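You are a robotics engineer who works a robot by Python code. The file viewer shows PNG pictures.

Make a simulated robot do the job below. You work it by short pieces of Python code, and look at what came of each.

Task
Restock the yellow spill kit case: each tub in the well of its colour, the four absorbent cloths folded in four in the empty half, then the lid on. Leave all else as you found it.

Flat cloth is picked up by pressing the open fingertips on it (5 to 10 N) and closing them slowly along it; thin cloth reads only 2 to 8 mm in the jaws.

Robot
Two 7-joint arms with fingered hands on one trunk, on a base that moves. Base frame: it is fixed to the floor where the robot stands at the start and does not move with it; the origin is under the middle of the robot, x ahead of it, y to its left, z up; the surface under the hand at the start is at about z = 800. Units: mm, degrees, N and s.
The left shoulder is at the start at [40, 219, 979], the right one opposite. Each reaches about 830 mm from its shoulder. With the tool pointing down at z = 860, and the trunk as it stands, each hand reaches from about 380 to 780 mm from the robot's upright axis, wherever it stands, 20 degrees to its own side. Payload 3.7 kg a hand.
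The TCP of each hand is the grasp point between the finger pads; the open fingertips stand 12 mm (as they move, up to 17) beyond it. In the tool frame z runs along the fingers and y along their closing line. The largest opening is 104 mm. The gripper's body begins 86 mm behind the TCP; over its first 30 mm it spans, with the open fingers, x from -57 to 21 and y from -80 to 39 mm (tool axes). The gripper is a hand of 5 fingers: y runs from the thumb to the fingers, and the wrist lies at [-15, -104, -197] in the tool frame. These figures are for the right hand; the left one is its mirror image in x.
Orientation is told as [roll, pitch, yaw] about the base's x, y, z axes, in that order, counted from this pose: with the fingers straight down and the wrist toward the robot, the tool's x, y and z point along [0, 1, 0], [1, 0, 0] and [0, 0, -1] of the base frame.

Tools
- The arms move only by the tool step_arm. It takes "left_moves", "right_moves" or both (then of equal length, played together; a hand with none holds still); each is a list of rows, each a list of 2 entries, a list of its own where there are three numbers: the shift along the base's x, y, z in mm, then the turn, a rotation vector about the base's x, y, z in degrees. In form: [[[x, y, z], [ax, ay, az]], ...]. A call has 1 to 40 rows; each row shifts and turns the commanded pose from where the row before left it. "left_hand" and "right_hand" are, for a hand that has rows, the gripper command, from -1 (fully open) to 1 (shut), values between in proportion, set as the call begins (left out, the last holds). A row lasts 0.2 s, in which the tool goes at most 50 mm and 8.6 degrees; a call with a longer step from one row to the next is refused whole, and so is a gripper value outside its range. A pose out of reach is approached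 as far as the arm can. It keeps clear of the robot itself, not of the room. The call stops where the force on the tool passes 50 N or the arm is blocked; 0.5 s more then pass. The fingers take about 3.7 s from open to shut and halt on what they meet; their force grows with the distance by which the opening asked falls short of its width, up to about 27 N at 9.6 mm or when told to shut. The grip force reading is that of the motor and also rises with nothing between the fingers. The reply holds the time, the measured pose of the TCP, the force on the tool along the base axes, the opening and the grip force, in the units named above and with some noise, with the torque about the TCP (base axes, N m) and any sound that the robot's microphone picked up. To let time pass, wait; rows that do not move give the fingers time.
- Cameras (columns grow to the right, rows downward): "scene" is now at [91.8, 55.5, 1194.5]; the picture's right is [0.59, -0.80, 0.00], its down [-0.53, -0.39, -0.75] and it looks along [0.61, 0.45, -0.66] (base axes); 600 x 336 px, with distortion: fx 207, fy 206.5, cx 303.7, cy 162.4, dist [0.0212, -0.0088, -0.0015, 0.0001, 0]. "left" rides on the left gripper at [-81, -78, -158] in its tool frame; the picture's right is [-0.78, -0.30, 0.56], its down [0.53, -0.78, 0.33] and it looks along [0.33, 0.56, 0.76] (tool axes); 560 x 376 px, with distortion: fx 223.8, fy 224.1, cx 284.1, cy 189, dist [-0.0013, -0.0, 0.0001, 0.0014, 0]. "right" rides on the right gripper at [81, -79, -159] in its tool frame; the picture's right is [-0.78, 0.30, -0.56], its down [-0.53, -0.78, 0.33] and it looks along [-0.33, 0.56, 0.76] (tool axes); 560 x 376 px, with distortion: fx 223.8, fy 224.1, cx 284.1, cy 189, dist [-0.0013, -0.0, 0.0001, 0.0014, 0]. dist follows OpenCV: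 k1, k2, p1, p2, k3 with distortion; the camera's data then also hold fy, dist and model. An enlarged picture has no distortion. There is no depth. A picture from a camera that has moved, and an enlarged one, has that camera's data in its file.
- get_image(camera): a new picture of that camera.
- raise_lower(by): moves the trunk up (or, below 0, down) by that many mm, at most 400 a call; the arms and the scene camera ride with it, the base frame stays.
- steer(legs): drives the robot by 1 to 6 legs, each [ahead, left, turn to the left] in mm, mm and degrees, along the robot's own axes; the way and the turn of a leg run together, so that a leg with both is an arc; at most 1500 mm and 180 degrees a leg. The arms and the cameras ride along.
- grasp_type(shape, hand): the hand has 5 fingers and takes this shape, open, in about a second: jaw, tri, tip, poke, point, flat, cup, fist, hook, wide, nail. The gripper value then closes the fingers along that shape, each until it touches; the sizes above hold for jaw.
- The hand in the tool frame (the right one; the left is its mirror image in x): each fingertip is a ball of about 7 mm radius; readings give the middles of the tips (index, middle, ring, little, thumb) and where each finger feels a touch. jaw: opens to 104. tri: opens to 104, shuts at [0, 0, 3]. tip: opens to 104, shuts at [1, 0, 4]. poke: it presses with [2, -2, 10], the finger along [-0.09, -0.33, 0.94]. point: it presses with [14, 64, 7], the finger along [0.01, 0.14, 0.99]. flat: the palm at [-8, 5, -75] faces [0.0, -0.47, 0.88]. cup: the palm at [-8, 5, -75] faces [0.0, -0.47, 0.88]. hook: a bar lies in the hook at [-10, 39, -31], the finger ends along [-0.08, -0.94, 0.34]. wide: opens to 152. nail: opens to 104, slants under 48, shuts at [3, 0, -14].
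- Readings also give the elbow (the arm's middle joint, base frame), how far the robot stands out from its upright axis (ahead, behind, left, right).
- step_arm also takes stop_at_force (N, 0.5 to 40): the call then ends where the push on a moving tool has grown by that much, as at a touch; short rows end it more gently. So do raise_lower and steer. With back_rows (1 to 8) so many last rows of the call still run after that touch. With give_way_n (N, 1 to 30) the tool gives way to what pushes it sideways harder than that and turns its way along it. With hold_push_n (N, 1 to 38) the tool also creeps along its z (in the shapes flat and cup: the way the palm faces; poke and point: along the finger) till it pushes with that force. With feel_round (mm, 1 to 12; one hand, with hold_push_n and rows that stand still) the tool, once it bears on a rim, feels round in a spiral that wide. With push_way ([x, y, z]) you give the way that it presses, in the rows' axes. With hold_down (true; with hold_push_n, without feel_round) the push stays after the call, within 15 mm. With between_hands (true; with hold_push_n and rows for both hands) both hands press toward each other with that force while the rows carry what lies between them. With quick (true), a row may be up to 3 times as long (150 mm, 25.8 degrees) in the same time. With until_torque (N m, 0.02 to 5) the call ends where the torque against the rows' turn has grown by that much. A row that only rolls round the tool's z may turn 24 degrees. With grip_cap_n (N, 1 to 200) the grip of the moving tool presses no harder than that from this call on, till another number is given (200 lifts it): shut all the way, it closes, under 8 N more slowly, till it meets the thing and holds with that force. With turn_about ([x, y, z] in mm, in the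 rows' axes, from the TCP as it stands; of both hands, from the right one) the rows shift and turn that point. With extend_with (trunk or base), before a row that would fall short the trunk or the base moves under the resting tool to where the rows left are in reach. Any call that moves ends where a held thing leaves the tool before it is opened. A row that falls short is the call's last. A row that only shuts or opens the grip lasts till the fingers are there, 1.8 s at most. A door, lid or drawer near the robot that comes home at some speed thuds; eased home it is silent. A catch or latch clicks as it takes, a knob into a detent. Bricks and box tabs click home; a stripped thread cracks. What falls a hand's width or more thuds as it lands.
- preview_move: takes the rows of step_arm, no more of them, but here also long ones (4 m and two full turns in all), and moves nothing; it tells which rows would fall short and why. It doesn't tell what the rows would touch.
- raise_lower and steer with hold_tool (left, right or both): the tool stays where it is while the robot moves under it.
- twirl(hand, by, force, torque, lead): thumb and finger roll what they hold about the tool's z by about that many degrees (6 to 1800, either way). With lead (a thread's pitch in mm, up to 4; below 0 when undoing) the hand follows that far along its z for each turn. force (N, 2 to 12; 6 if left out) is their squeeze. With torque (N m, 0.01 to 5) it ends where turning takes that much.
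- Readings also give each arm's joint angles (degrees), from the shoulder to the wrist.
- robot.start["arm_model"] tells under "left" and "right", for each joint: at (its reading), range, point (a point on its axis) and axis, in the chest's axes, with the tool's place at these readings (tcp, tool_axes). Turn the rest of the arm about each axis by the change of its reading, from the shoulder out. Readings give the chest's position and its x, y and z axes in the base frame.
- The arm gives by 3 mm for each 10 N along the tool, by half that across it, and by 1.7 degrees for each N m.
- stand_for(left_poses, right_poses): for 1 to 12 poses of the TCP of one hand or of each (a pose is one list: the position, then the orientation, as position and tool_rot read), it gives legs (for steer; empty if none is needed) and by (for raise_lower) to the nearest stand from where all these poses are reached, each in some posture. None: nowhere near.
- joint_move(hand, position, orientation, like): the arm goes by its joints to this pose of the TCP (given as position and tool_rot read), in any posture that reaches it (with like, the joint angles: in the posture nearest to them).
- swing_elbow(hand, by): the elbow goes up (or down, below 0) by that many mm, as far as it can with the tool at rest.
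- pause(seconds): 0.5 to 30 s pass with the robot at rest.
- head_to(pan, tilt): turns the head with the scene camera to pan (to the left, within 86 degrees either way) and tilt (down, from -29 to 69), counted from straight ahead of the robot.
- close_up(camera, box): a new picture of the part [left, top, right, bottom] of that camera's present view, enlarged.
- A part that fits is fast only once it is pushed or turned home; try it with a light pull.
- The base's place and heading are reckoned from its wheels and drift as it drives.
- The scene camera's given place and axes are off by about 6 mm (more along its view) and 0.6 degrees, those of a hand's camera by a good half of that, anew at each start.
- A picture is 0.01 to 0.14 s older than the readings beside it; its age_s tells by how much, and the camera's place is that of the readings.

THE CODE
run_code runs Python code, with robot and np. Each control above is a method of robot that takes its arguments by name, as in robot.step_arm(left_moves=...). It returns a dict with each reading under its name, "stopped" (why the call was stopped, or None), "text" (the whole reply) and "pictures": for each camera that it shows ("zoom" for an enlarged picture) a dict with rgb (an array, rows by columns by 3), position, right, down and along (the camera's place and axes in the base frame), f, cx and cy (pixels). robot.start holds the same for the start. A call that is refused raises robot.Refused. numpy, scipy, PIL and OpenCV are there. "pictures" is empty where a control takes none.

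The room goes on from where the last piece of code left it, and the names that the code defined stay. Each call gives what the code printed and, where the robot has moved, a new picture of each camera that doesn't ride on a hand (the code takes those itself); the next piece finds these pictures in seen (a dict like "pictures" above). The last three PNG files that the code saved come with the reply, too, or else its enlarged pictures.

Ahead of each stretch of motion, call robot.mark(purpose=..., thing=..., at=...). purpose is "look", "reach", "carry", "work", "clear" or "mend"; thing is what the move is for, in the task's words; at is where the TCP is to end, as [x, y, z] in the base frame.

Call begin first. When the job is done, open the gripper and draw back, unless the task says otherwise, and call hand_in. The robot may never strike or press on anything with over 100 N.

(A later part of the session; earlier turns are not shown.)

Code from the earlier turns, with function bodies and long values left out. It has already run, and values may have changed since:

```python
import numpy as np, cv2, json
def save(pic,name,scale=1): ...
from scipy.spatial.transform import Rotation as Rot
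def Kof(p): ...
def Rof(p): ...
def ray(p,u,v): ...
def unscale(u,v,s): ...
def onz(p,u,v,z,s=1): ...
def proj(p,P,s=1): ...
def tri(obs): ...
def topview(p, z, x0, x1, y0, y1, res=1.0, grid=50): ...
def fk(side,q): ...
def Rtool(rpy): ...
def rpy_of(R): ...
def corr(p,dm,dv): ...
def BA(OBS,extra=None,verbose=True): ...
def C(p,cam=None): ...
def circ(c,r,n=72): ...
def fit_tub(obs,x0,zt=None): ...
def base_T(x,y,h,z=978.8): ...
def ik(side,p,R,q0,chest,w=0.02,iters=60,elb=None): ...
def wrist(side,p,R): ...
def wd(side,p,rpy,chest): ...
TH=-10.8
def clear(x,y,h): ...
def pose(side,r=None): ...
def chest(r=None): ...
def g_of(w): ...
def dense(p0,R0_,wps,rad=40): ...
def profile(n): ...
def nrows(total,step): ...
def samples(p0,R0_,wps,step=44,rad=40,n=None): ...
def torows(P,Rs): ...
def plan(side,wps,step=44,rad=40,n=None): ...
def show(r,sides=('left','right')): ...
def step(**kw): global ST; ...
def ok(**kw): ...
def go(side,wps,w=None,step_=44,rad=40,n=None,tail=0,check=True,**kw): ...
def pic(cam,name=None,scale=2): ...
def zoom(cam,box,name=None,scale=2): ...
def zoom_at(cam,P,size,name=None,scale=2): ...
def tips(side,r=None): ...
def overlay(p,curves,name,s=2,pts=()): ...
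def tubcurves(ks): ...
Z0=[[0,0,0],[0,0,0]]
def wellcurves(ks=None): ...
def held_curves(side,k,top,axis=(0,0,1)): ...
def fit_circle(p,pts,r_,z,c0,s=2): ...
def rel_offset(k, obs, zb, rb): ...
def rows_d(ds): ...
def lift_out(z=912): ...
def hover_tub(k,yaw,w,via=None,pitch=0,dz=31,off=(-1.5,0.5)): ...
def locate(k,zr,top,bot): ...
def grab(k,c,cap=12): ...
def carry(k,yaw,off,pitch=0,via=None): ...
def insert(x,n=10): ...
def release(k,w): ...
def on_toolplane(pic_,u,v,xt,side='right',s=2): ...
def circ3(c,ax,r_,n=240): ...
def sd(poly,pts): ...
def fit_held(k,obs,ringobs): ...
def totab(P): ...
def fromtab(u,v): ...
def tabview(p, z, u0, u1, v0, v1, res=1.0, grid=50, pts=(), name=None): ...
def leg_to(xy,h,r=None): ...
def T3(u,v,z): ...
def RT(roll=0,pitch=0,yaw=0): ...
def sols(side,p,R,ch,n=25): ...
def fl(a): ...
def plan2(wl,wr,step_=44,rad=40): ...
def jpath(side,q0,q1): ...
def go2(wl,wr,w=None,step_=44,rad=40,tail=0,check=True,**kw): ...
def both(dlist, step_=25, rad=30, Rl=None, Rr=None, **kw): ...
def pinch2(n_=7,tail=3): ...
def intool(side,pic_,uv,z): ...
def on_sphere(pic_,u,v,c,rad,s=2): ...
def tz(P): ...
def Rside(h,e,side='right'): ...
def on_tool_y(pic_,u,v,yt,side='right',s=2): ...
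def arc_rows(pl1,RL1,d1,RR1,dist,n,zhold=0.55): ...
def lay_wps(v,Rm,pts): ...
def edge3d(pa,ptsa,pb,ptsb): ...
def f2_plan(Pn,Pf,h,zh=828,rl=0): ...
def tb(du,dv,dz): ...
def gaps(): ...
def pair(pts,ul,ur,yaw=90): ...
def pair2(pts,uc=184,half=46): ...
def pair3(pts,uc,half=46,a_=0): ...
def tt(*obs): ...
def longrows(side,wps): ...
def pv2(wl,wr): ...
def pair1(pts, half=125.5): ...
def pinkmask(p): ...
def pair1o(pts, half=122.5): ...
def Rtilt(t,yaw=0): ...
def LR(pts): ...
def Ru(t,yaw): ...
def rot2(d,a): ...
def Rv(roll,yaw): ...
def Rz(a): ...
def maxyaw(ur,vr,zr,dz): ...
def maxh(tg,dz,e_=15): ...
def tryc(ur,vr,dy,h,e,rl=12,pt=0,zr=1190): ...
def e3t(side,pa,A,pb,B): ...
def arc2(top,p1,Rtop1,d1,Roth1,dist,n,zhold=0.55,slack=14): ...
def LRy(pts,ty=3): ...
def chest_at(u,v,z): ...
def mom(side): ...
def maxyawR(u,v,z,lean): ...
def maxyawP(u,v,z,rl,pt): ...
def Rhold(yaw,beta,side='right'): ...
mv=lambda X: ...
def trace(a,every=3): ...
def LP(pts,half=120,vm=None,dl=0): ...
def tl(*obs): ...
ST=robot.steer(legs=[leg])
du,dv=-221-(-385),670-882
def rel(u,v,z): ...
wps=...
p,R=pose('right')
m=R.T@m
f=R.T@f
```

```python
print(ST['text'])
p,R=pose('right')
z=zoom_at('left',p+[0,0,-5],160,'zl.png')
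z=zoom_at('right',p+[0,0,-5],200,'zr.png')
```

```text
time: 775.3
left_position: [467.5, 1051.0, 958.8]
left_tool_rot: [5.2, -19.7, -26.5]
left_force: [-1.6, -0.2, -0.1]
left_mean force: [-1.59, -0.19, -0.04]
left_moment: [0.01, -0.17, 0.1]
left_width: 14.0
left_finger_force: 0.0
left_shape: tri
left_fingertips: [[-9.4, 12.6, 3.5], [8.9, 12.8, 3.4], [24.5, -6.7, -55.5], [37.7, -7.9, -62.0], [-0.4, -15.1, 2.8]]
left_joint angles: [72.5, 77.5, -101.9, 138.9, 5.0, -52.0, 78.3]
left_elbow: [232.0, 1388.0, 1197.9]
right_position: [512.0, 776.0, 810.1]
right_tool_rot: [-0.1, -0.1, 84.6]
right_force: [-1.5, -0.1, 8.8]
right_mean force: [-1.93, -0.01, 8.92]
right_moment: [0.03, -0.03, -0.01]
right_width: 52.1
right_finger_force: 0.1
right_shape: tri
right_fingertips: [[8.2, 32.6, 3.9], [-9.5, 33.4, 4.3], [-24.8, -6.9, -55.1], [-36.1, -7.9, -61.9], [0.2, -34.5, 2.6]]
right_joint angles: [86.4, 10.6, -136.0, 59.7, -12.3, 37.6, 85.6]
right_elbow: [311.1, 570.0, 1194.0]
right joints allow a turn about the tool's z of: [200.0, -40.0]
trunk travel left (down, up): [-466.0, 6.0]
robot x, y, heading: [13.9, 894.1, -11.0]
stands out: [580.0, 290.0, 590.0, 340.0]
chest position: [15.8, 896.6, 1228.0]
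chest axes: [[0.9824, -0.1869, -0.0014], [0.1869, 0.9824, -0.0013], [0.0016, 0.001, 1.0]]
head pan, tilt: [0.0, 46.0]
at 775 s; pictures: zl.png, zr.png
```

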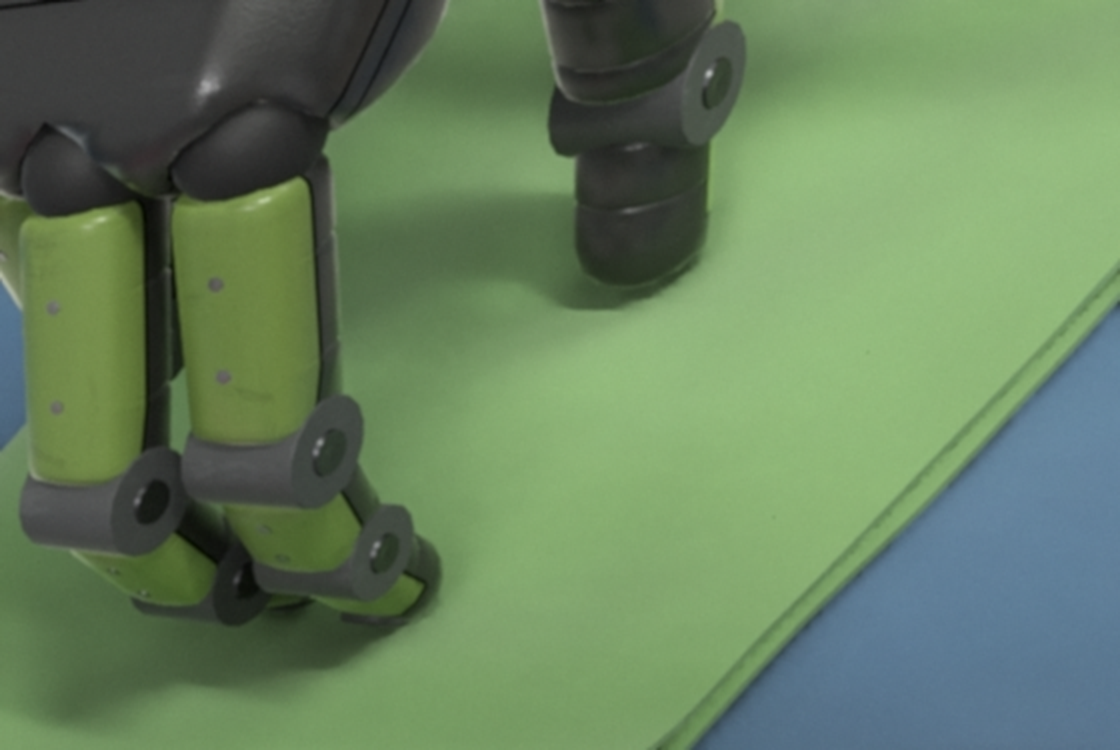

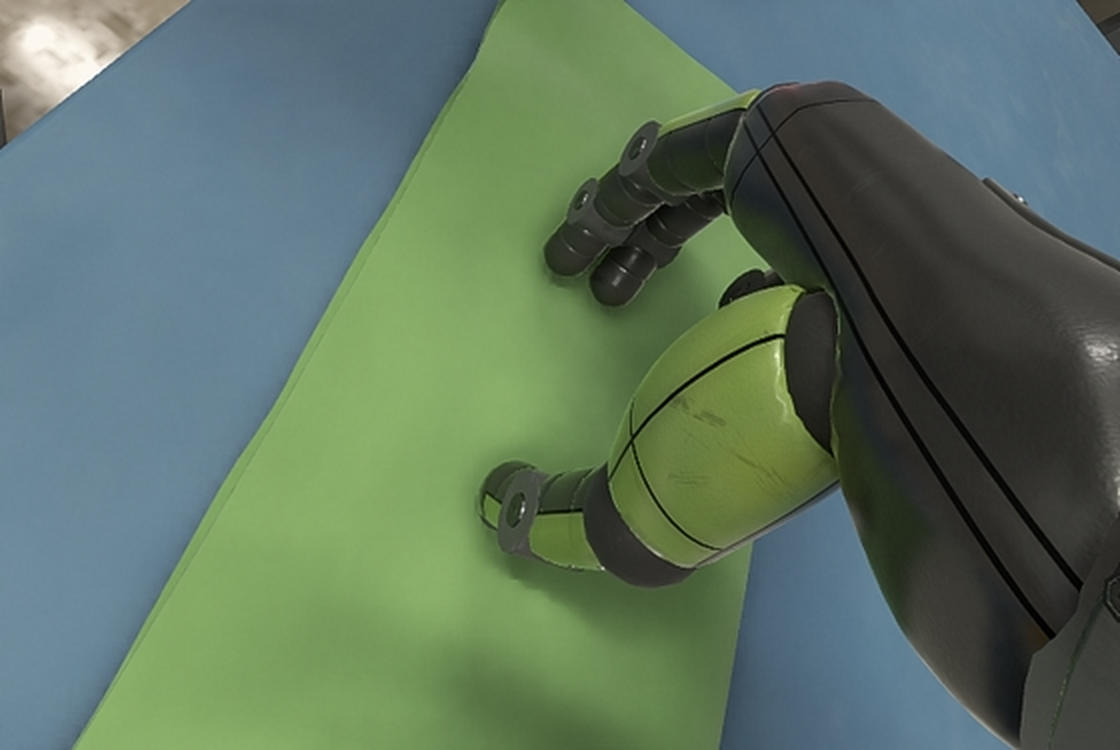

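```python
p,R=pose('right')
r=step(right_moves=[[[0,0,0],(R@np.array([-0.4,0,0])).round(3).tolist()]]+[Z0]*3,right_hand=1,hold_push_n=8,grip_cap_n=22)
gaps(); print([l for l in ST['text'].split('\n') if 'touch' in l])
p,R=pose('right'); print(totab(p),p[2])
z=zoom_at('left',p+[0,0,-5],330,'zl.png')
z=zoom_at('right',p+[0,0,-5],260,'zr.png')
z=zoom_at('scene',p,330,'zs.png')
```

```text
t 776.6 stopped: None
  right [512.8, 775.1, 810.3] [-0.3, 0.0, 84.5] F [-0.5, -0.8, 8.5] w 29.2 gf 0.0 elb [310.9, 570.0, 1195.1] q [86.5, 10.6, -136.0, 59.8, -12.4, 37.4, 85.7]
   ["right joints allow a turn about the tool's z of: [40.0, -40.0]"]
{'left': (np.float64(27.8), 0.0, [[-9.4, 12.6, 3.5], [8.9, 12.8, 3.4], [-0.4, -15.1, 2.8]]), 'right': (np.float64(44.7), 0.0, [[8.3, 18.7, 4.4], [-8.7, 17.9, 3.6], [0.1, -26.4, 2.9]])}
[]
[126.4 857.5] 810.3
at 778 s; pictures: scene, zl.png, zr.png, zs.png
```

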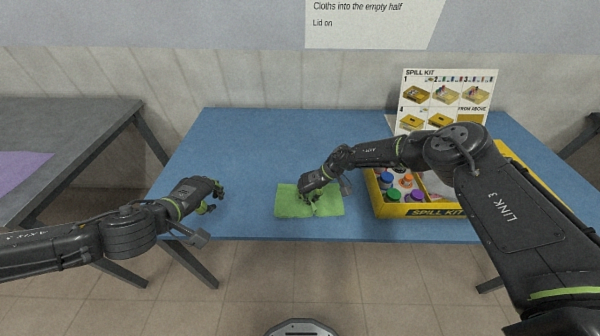

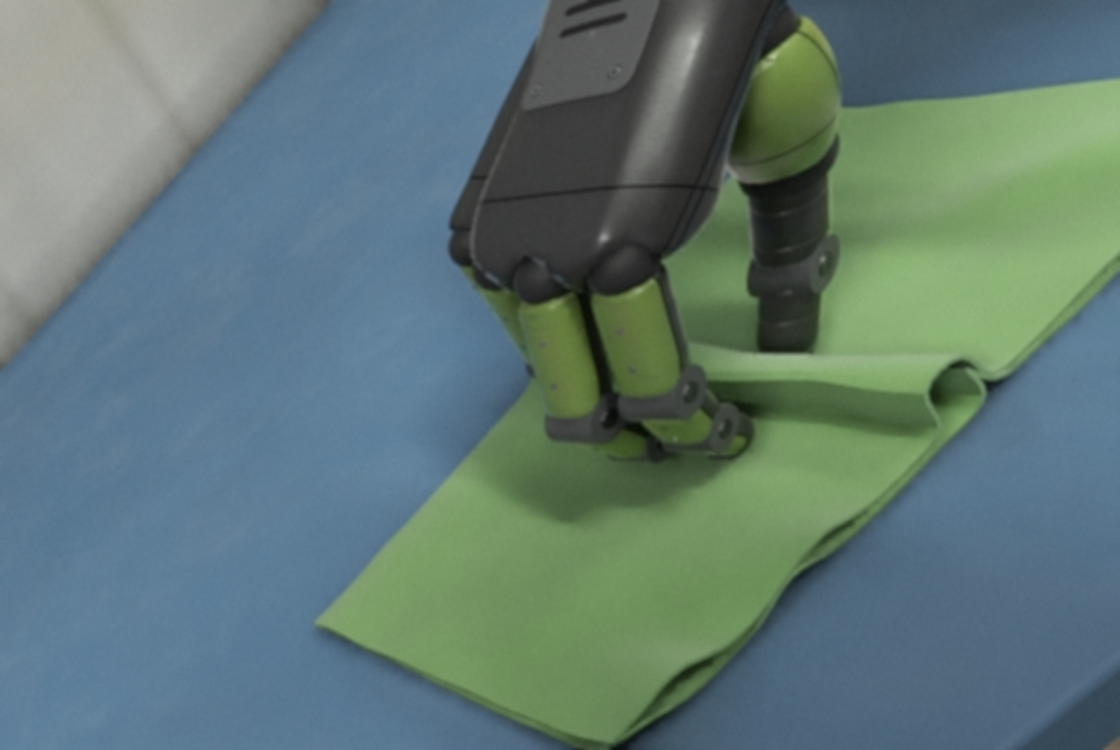

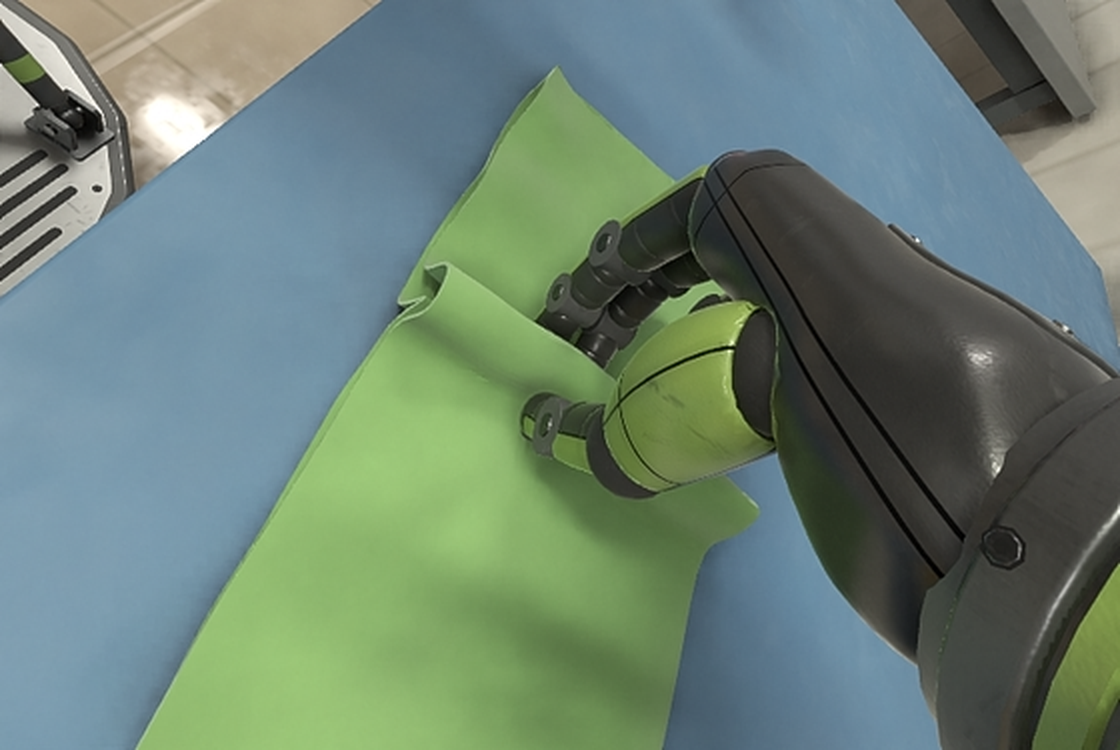

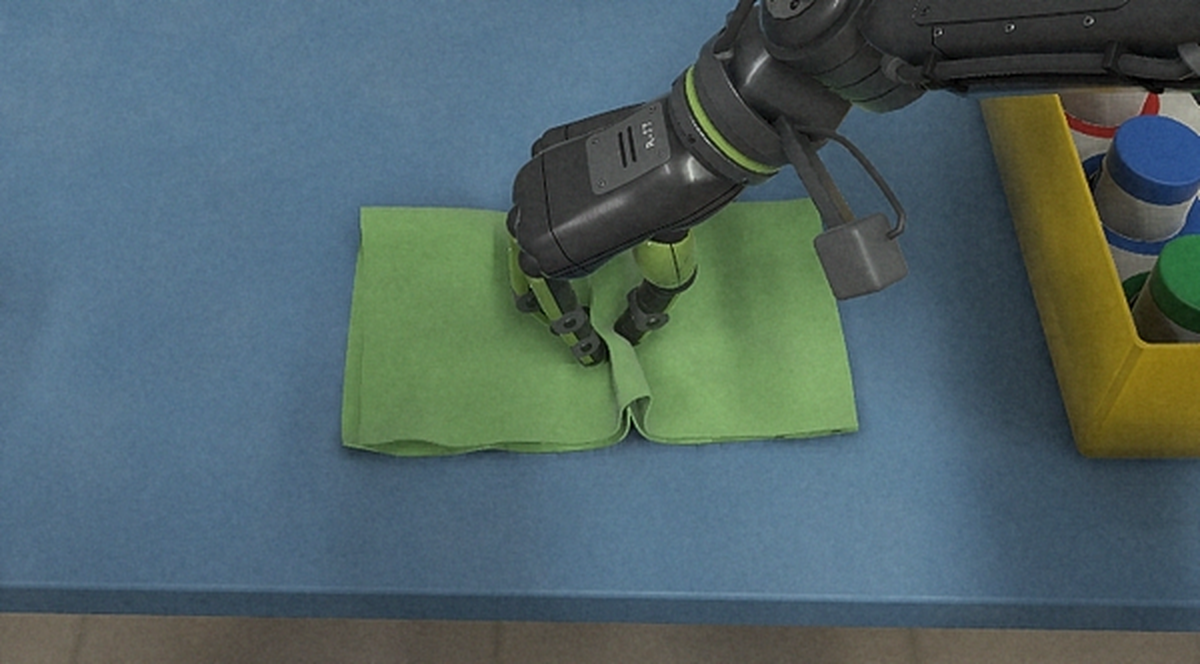

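```python
r=step(right_moves=[Z0]*2,right_hand=1,hold_push_n=8)
gaps(); print([l for l in ST['text'].split('\n') if 'touch' in l])
p,R=pose('right'); print(totab(p),p[2])
z=zoom_at('left',p+[0,0,-5],200,'zl.png')
z=zoom_at('scene',p,330,'zs.png')
```

```text
t 779.6 stopped: None
  right [513.2, 775.2, 809.8] [-0.4, -0.1, 84.5] F [0.4, -0.4, 7.0] w 0.0 gf 21.8 elb [310.9, 570.0, 1195.1] q [86.4, 10.7, -135.9, 59.8, -12.4, 37.3, 85.6]
   ["right joints allow a turn about the tool's z of: [40.0, -30.0]"]
{'left': (np.float64(27.8), 0.0, [[-9.4, 12.6, 3.5], [8.9, 12.8, 3.4], [-0.4, -15.1, 2.8]]), 'right': (np.float64(13.4), 21.8, [[9.6, -1.3, 2.4], [-9.2, -1.2, 4.0], [-2.1, -14.6, 1.9]])}
[]
[126.8 857.6] 809.8
at 780 s; pictures: scene, zl.png, zs.png
```

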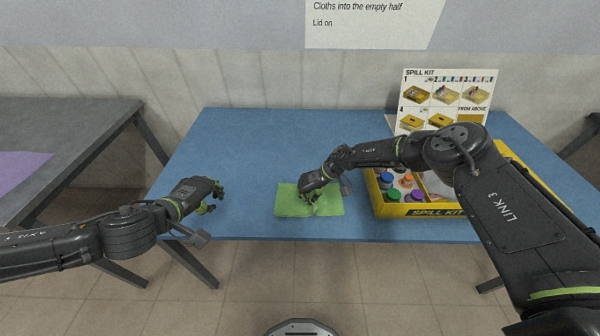

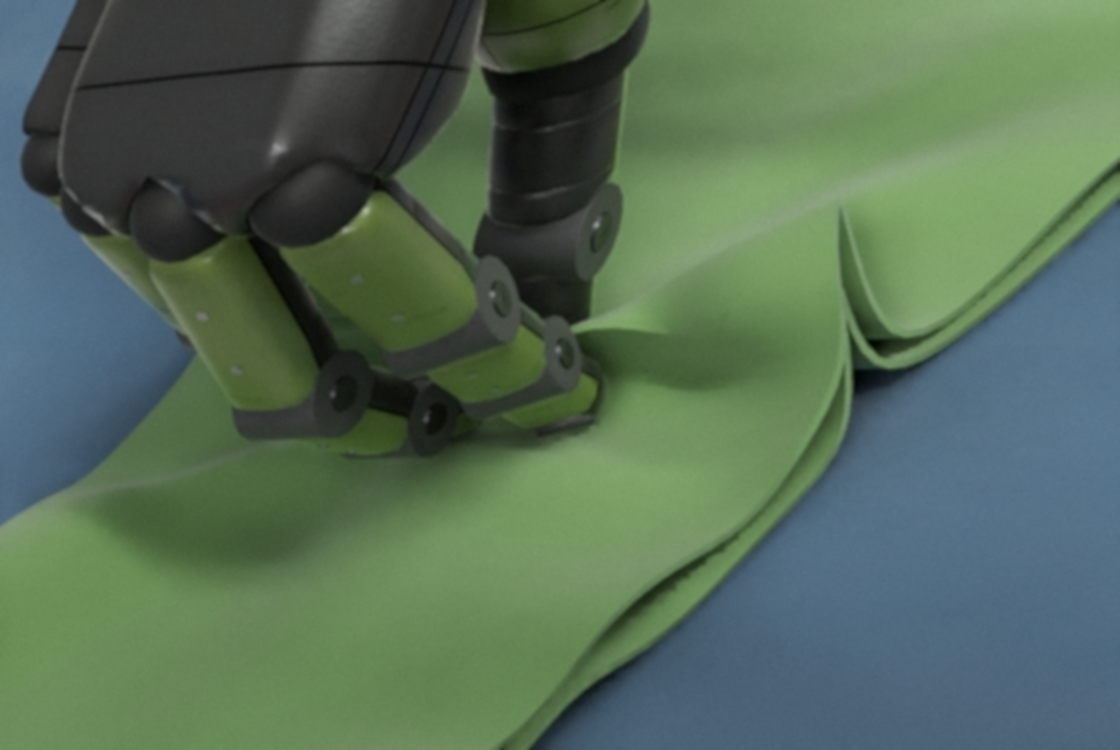

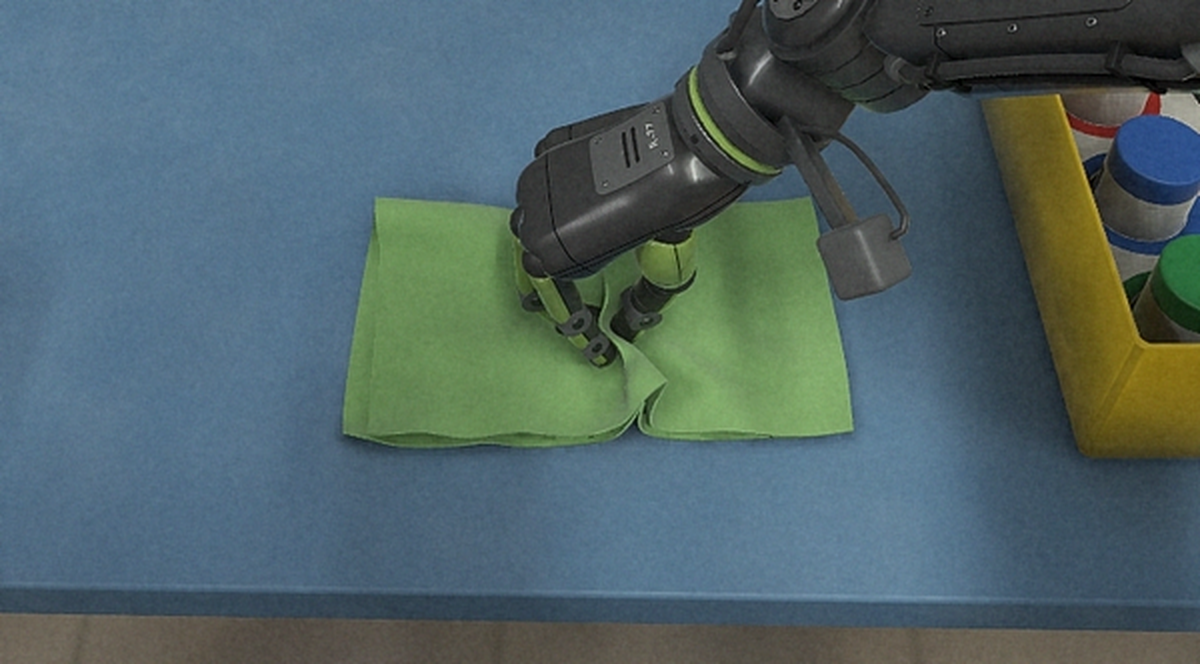

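```python
robot.mark(purpose="carry",thing="green absorbent cloth, folded in four",at=T3(208,411,878).round().tolist())
p,R=pose('right')
dz=[8,12,18,24,28,32,34,34,30,20]
tot=sum(dz); Rgoal=Rv(0,92); rv=np.degrees(Rot.from_matrix(Rgoal@R.T).as_rotvec())
rows=[[[0,0,d],(rv*(1/4 if i>=6 else 0)).round(3).tolist()] for i,d in enumerate(dz)]
r=step(right_moves=rows)
gaps()
p,R=pose('right'); print(totab(p),p[2])
z=zoom_at('left',p+[0,0,-60],330,'zl.png')
z=zoom_at('scene',p+[0,0,-60],330,'zs.png')
z=pic('right','zr.png')
```

```text
t 782.1 stopped: None
  right [511.0, 775.0, 1046.0] [0.5, -0.3, 81.3] F [-0.6, 0.1, -0.3] w 0.0 gf 21.8 elb [271.1, 528.0, 1344.1] q [114.7, 20.0, -128.9, 78.9, -21.7, 47.5, 111.8]
   ["right joints allow a turn about the tool's z of: [40.0, -80.0]"]
{'left': (np.float64(27.8), 0.0, [[-9.4, 12.6, 3.5], [8.9, 12.8, 3.4], [-0.4, -15.1, 2.8]]), 'right': (np.float64(12.5), 21.8, [[9.6, -2.3, 1.9], [-8.6, 0.6, 4.2], [-2.1, -13.3, 2.0]])}
[124.6 857. ] 1046.0
at 783 s; pictures: scene, zl.png, zs.png, zr.png
```

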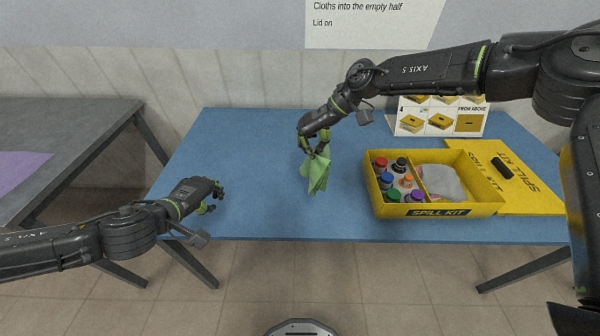

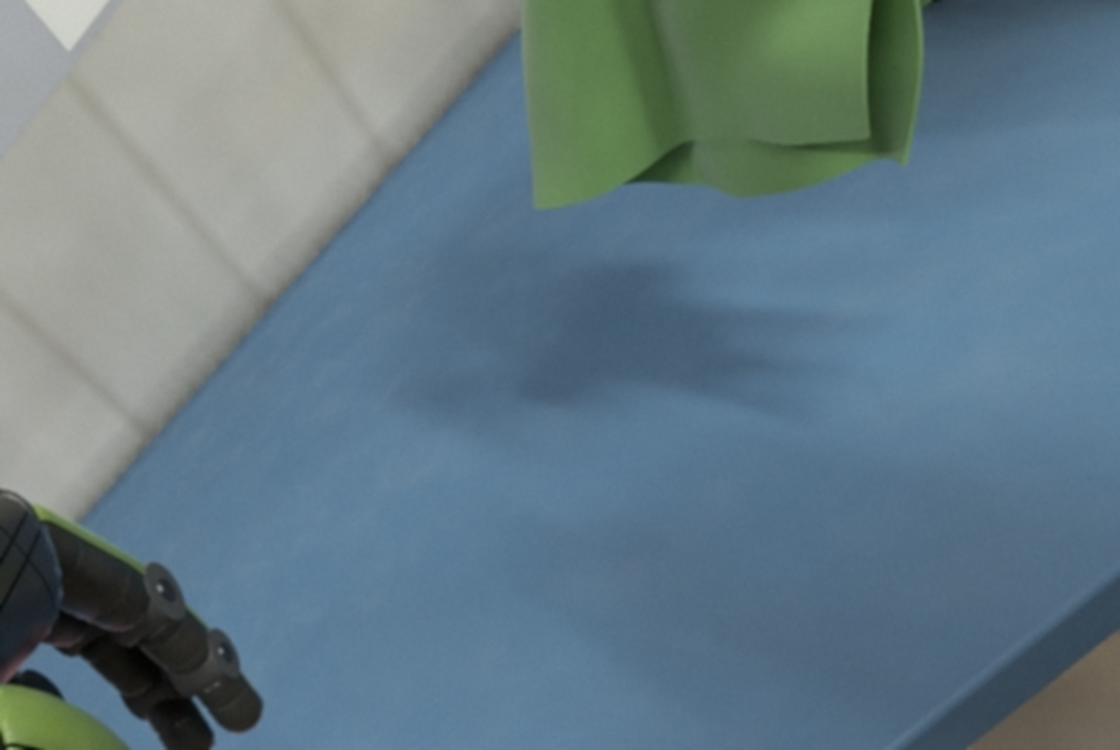

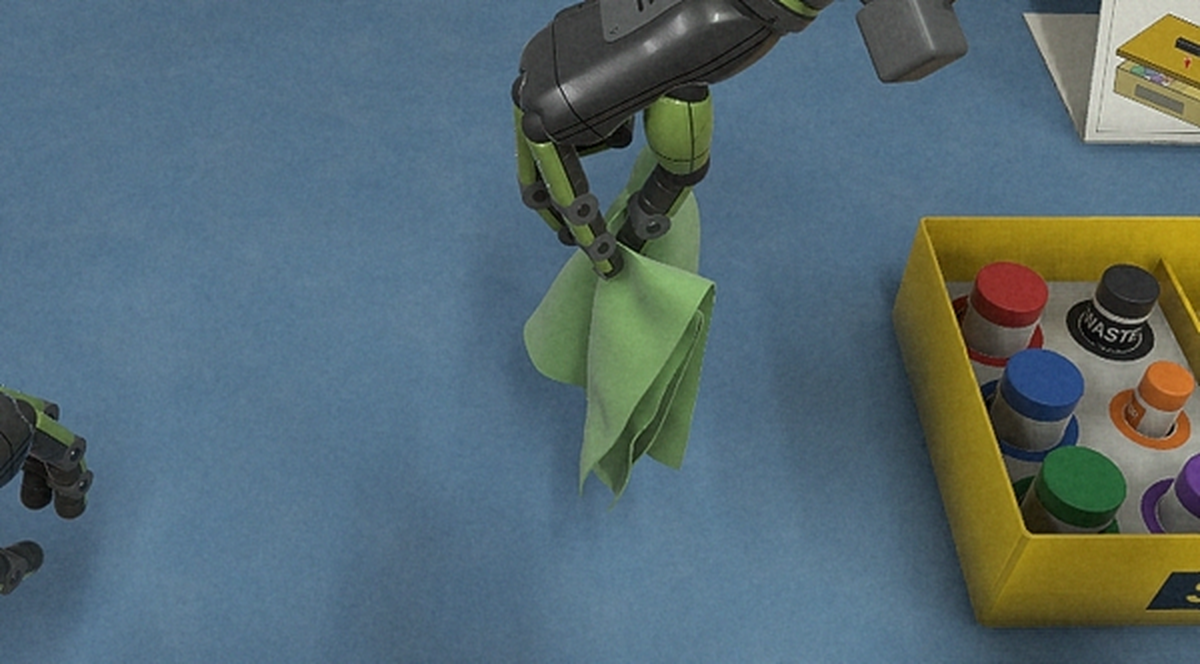

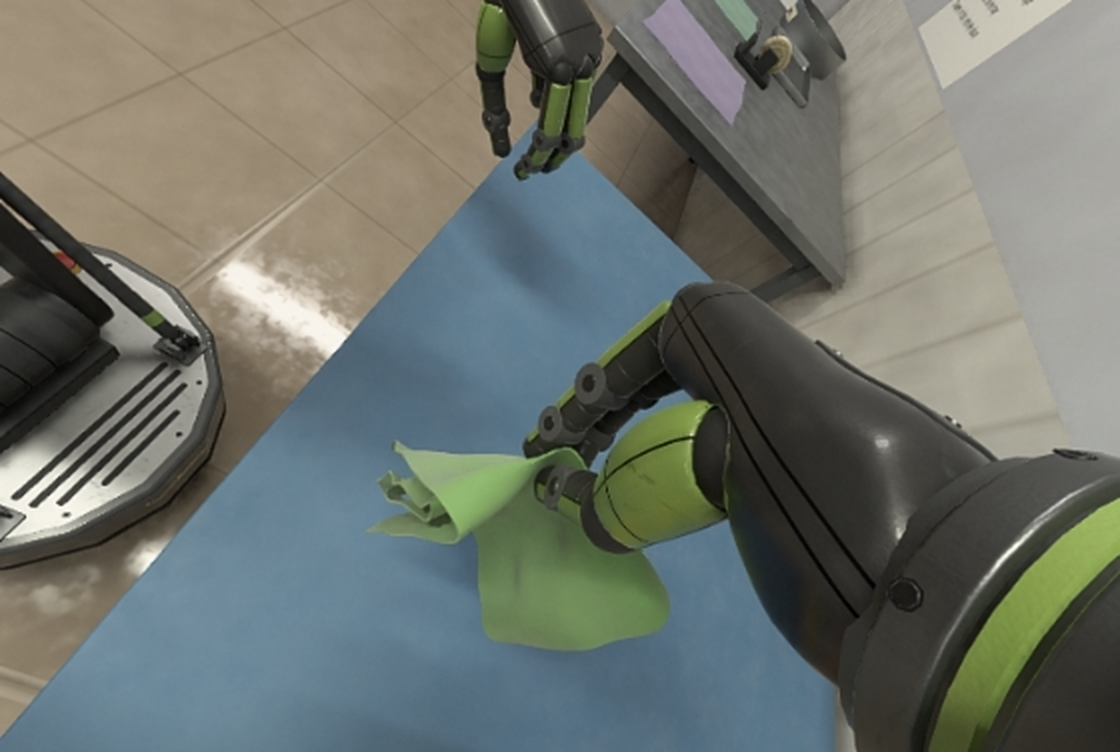

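```python
ST=robot.steer(legs=[leg_to(T3(-221,670,0)[:2],TH)]); show(ST,['right']); print(ST['robot x, y, heading'], totab(np.array(ST['robot x, y, heading'])))
gaps()
ps1=pic('scene')
r=go('right',[(T3(215,420,1050),Rv(-30,90)),(T3(208,226,1042),Rv(-58,90)),(T3(208,212,985),Rv(-62,90))],step_=44,rad=30)
gaps()
p,R=pose('right'); print(totab(p),p[2])
z=zoom_at('scene',p+[0,0,-60],420,'zs.png')
z=pic('right','zr.png')
im=tabview(C(ps1),890,0,400,180,720,res=0.7,grid=50,pts=[(68,260),(68,638),(313,260),(313,638)],name='tv.png')
```

```text
t 785.8 stopped: None
  right [634.4, 540.6, 1045.6] [0.5, -0.4, 81.7] F [-1.3, 0.2, 0.0] w 0.0 gf 22.1 elb [395.1, 291.9, 1344.0] q [114.7, 20.0, -128.9, 78.9, -21.7, 47.4, 111.8]
[134.8, 659.1, -10.4] [-223.2  672.7]
{'left': (np.float64(27.8), 0.0, [[-9.4, 12.6, 3.5], [8.9, 12.8, 3.4], [-0.4, -15.1, 2.8]]), 'right': (np.float64(12.5), 22.1, [[9.6, -2.3, 1.9], [-8.6, 0.6, 4.2], [-2.1, -13.3, 2.0]])}
t 789.5 stopped: None
  right [471.4, 125.5, 985.1] [0.0, 62.1, 79.5] F [-0.3, 0.7, -0.2] w 0.0 gf 22.3 elb [252.0, 142.1, 1271.9] q [108.1, 60.1, -125.3, 100.6, -104.3, 85.3, 131.3]
   ["right joints allow a turn about the tool's z of: [40.0, -100.0]"]
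{'left': (np.float64(27.8), 0.1, [[-9.4, 12.6, 3.5], [8.9, 12.8, 3.4], [-0.4, -15.1, 2.8]]), 'right': (np.float64(11.2), 22.3, [[9.6, -2.3, 1.9], [-8.6, 0.6, 4.2], [-1.4, -12.1, 1.8]])}
[207.4 211.6] 985.1
at 790 s; pictures: scene, zs.png, zr.png, tv.png
```

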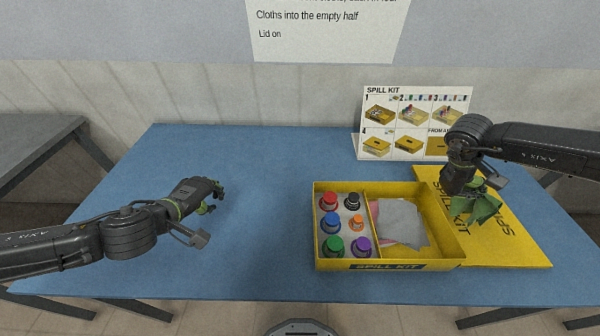

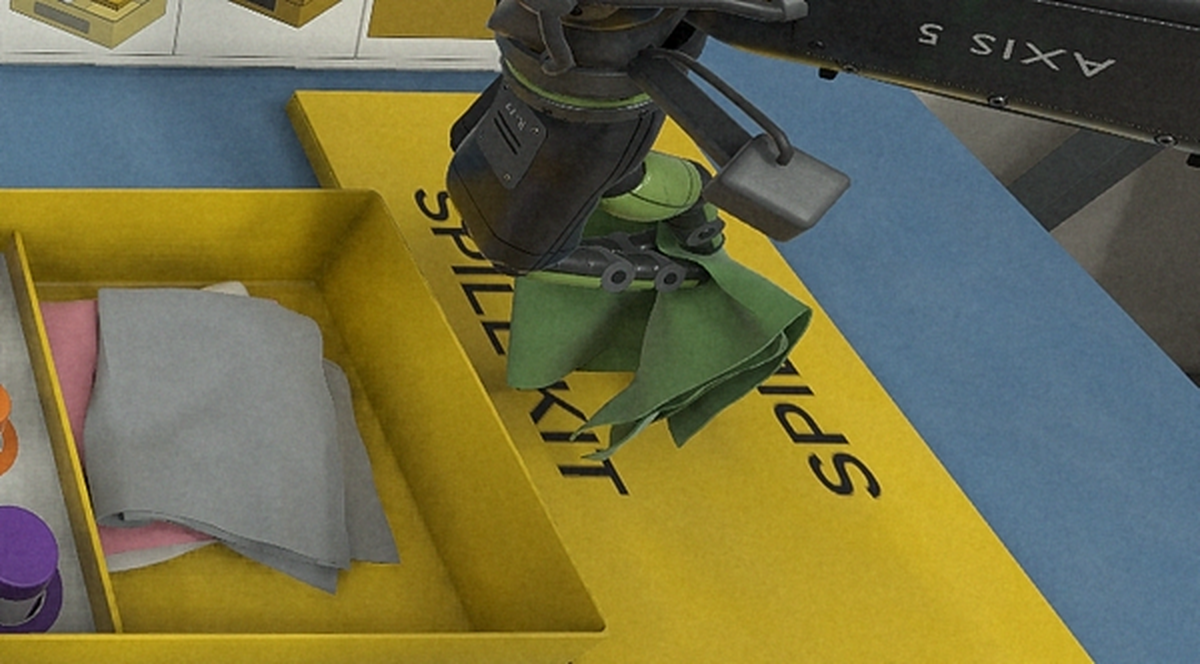

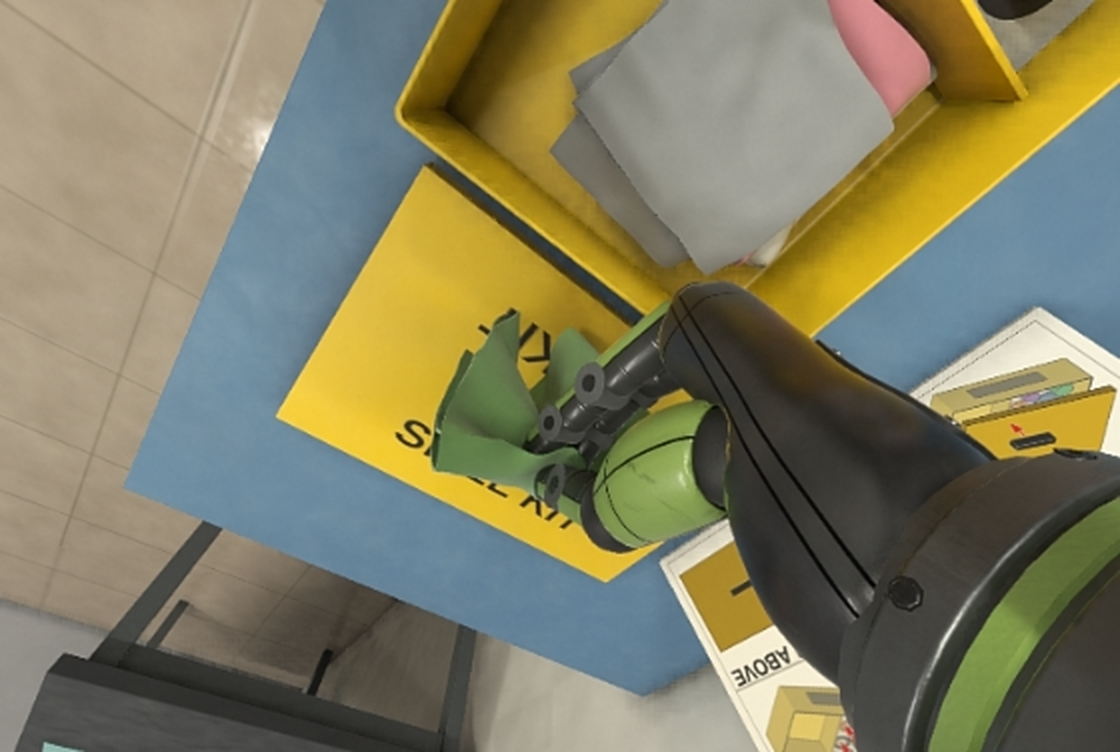

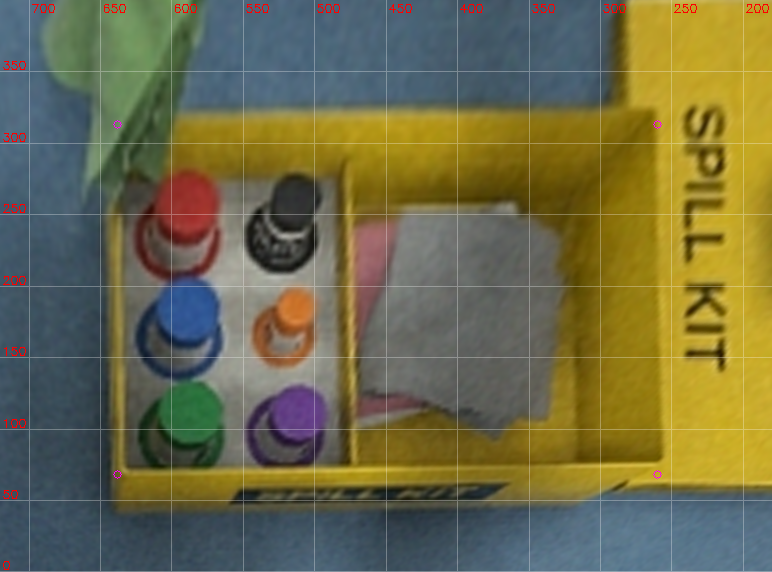

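```python
U=208
wps=[(T3(U,263,942),Rv(-64,90)),(T3(U,320,915),Rv(-60,90)),(T3(U,343,897),Rv(-54,90)),(T3(U,356,886),Rv(-46,90)),(T3(U,371,880),Rv(-38,90)),(T3(U,390,877),Rv(-32,90)),(T3(U,409,878),Rv(-30,90))]
r=go('right',wps,step_=20,rad=12)
gaps()
p,R=pose('right'); print(totab(p),p[2])
z=zoom_at('scene',T3(200,370,860),330,'zs.png')
z=pic('right','zr.png')
z=zoom_at('left',T3(200,370,880),330,'zl.png')
```

```text
t 794.6 stopped: None
  right [508.4, 319.6, 878.5] [0.2, 30.1, 79.2] F [-0.4, 0.4, -0.1] w 0.0 gf 21.9 elb [305.0, 166.0, 1217.0] q [88.0, 50.8, -111.7, 100.0, -90.7, 62.0, 139.0]
   ["right joints allow a turn about the tool's z of: [20.0, -330.0]"]
{'left': (np.float64(27.8), 0.2, [[-9.4, 12.6, 3.5], [8.9, 12.8, 3.4], [-0.4, -15.1, 2.8]]), 'right': (np.float64(11.6), 21.9, [[9.6, -2.3, 1.9], [-8.6, 0.6, 4.2], [-2.1, -12.4, 1.2]])}
[207.4 409.2] 878.5
at 795 s; pictures: scene, zs.png, zr.png, zl.png
```

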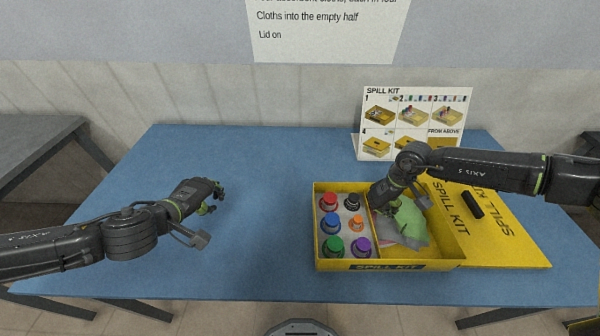

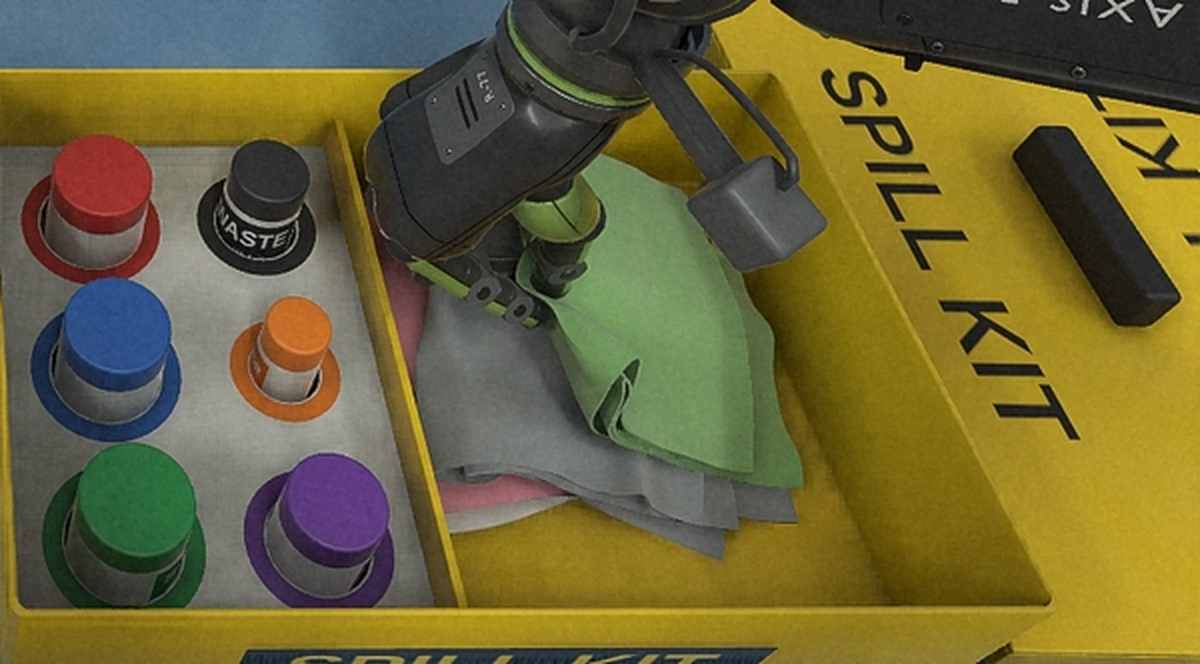

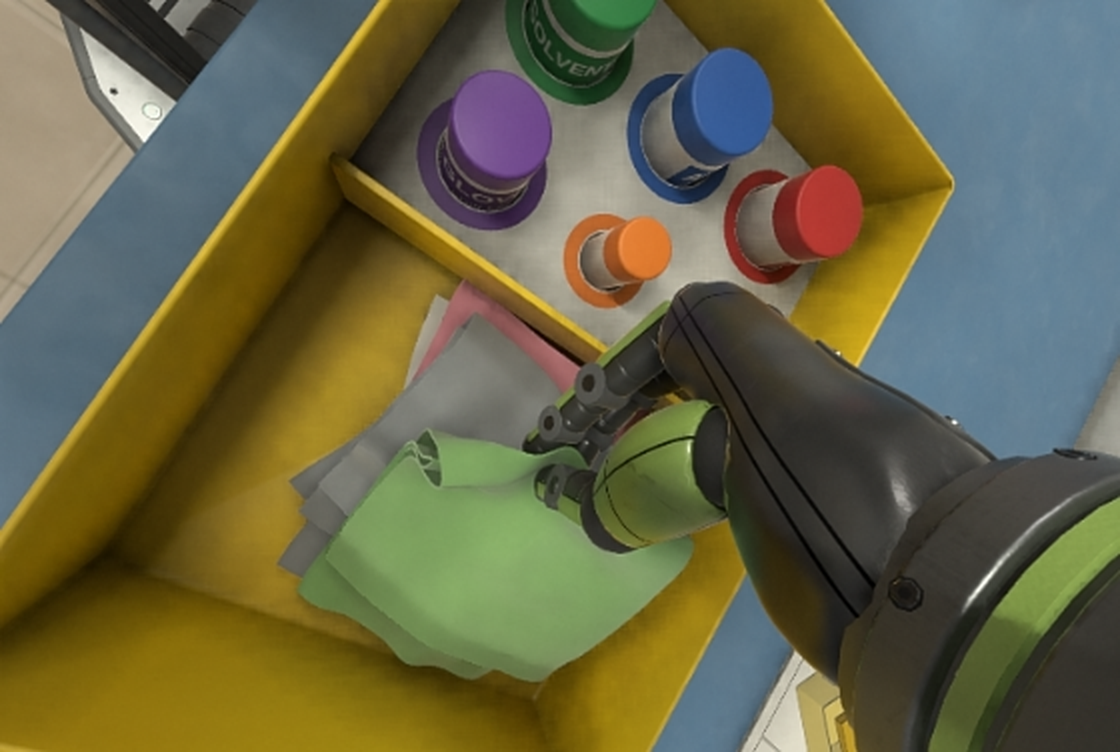

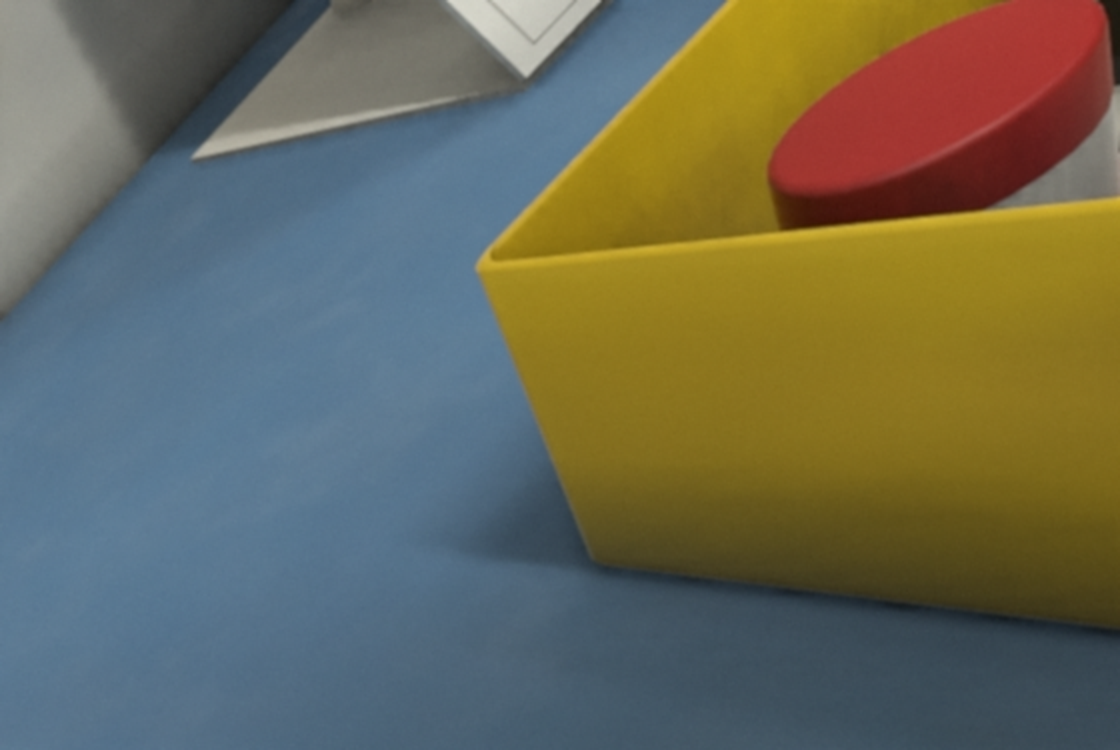

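```python
r=go('right',[(T3(206,424,876),Rv(-22,63))],n=7)
gaps()
p,R=pose('right'); print(totab(p),p[2])
z=zoom_at('scene',T3(200,370,860),300,'zs.png')
z=pic('right','zr.png')
```

```text
t 796.7 stopped: None
  right [510.4, 333.6, 875.0] [-10.5, 19.3, 50.1] F [-0.2, 0.3, 0.1] w 0.0 gf 22.5 elb [257.9, 144.0, 1195.0] q [80.0, 59.7, -103.6, 111.3, -111.6, 52.6, 172.8]
   ["right joints allow a turn about the tool's z of: [0.0, -350.0]"]
{'left': (np.float64(27.8), 0.1, [[-9.4, 12.6, 3.5], [8.9, 12.8, 3.4], [-0.4, -15.1, 2.8]]), 'right': (np.float64(12.5), 22.5, [[9.6, -2.3, 1.9], [-8.6, 0.6, 4.2], [-0.8, -13.3, 2.0]])}
[206.7 423.3] 875.0
at 797 s; pictures: scene, zs.png, zr.png
```

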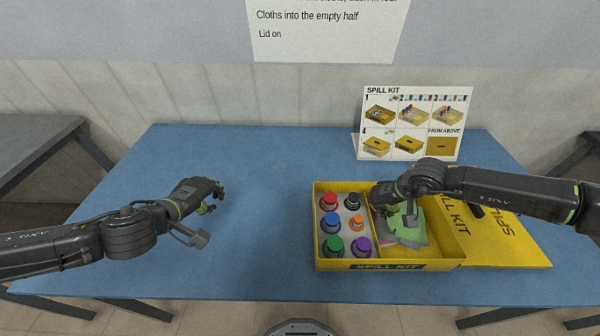

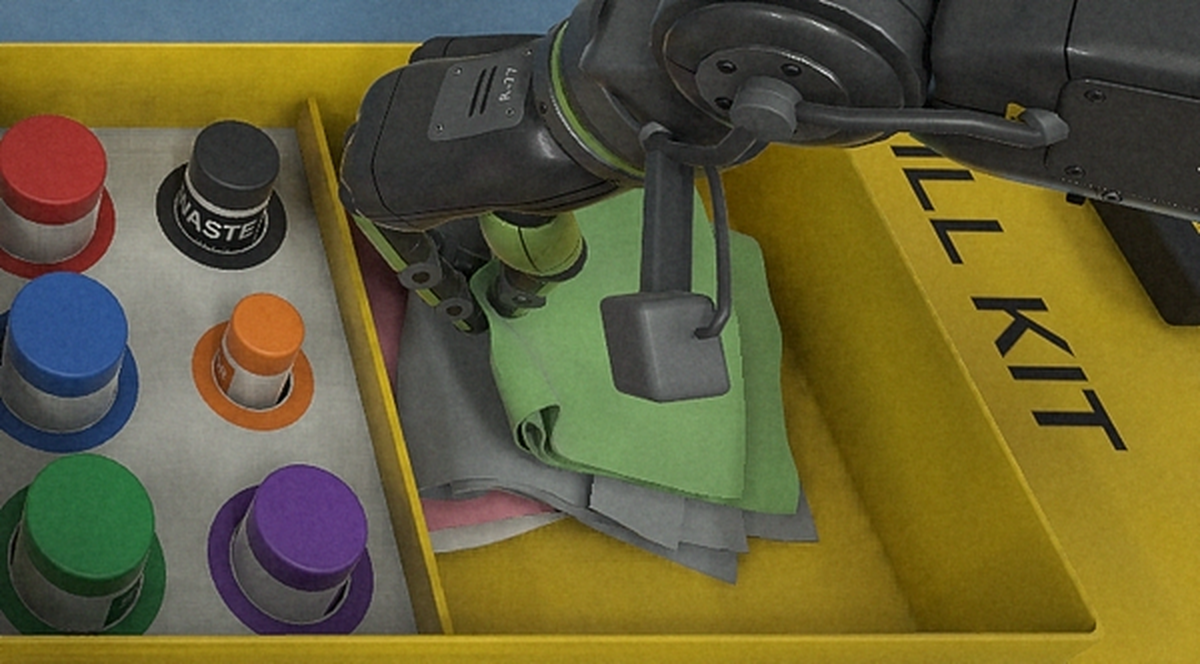

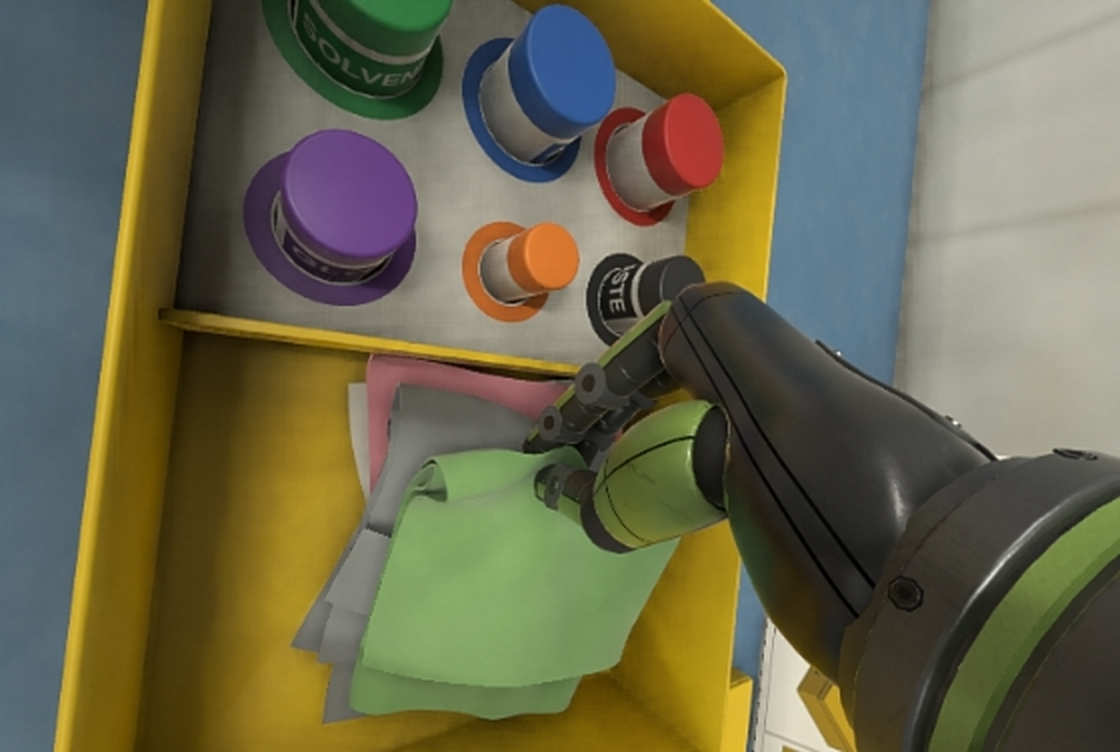

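```python
z1=zoom_at('scene',T3(150,360,840),150,'zs.png')
z2=zoom_at('right',T3(150,360,840),170,'zr.png')
```

```text
at 797 s; pictures: zs.png, zr.png
```

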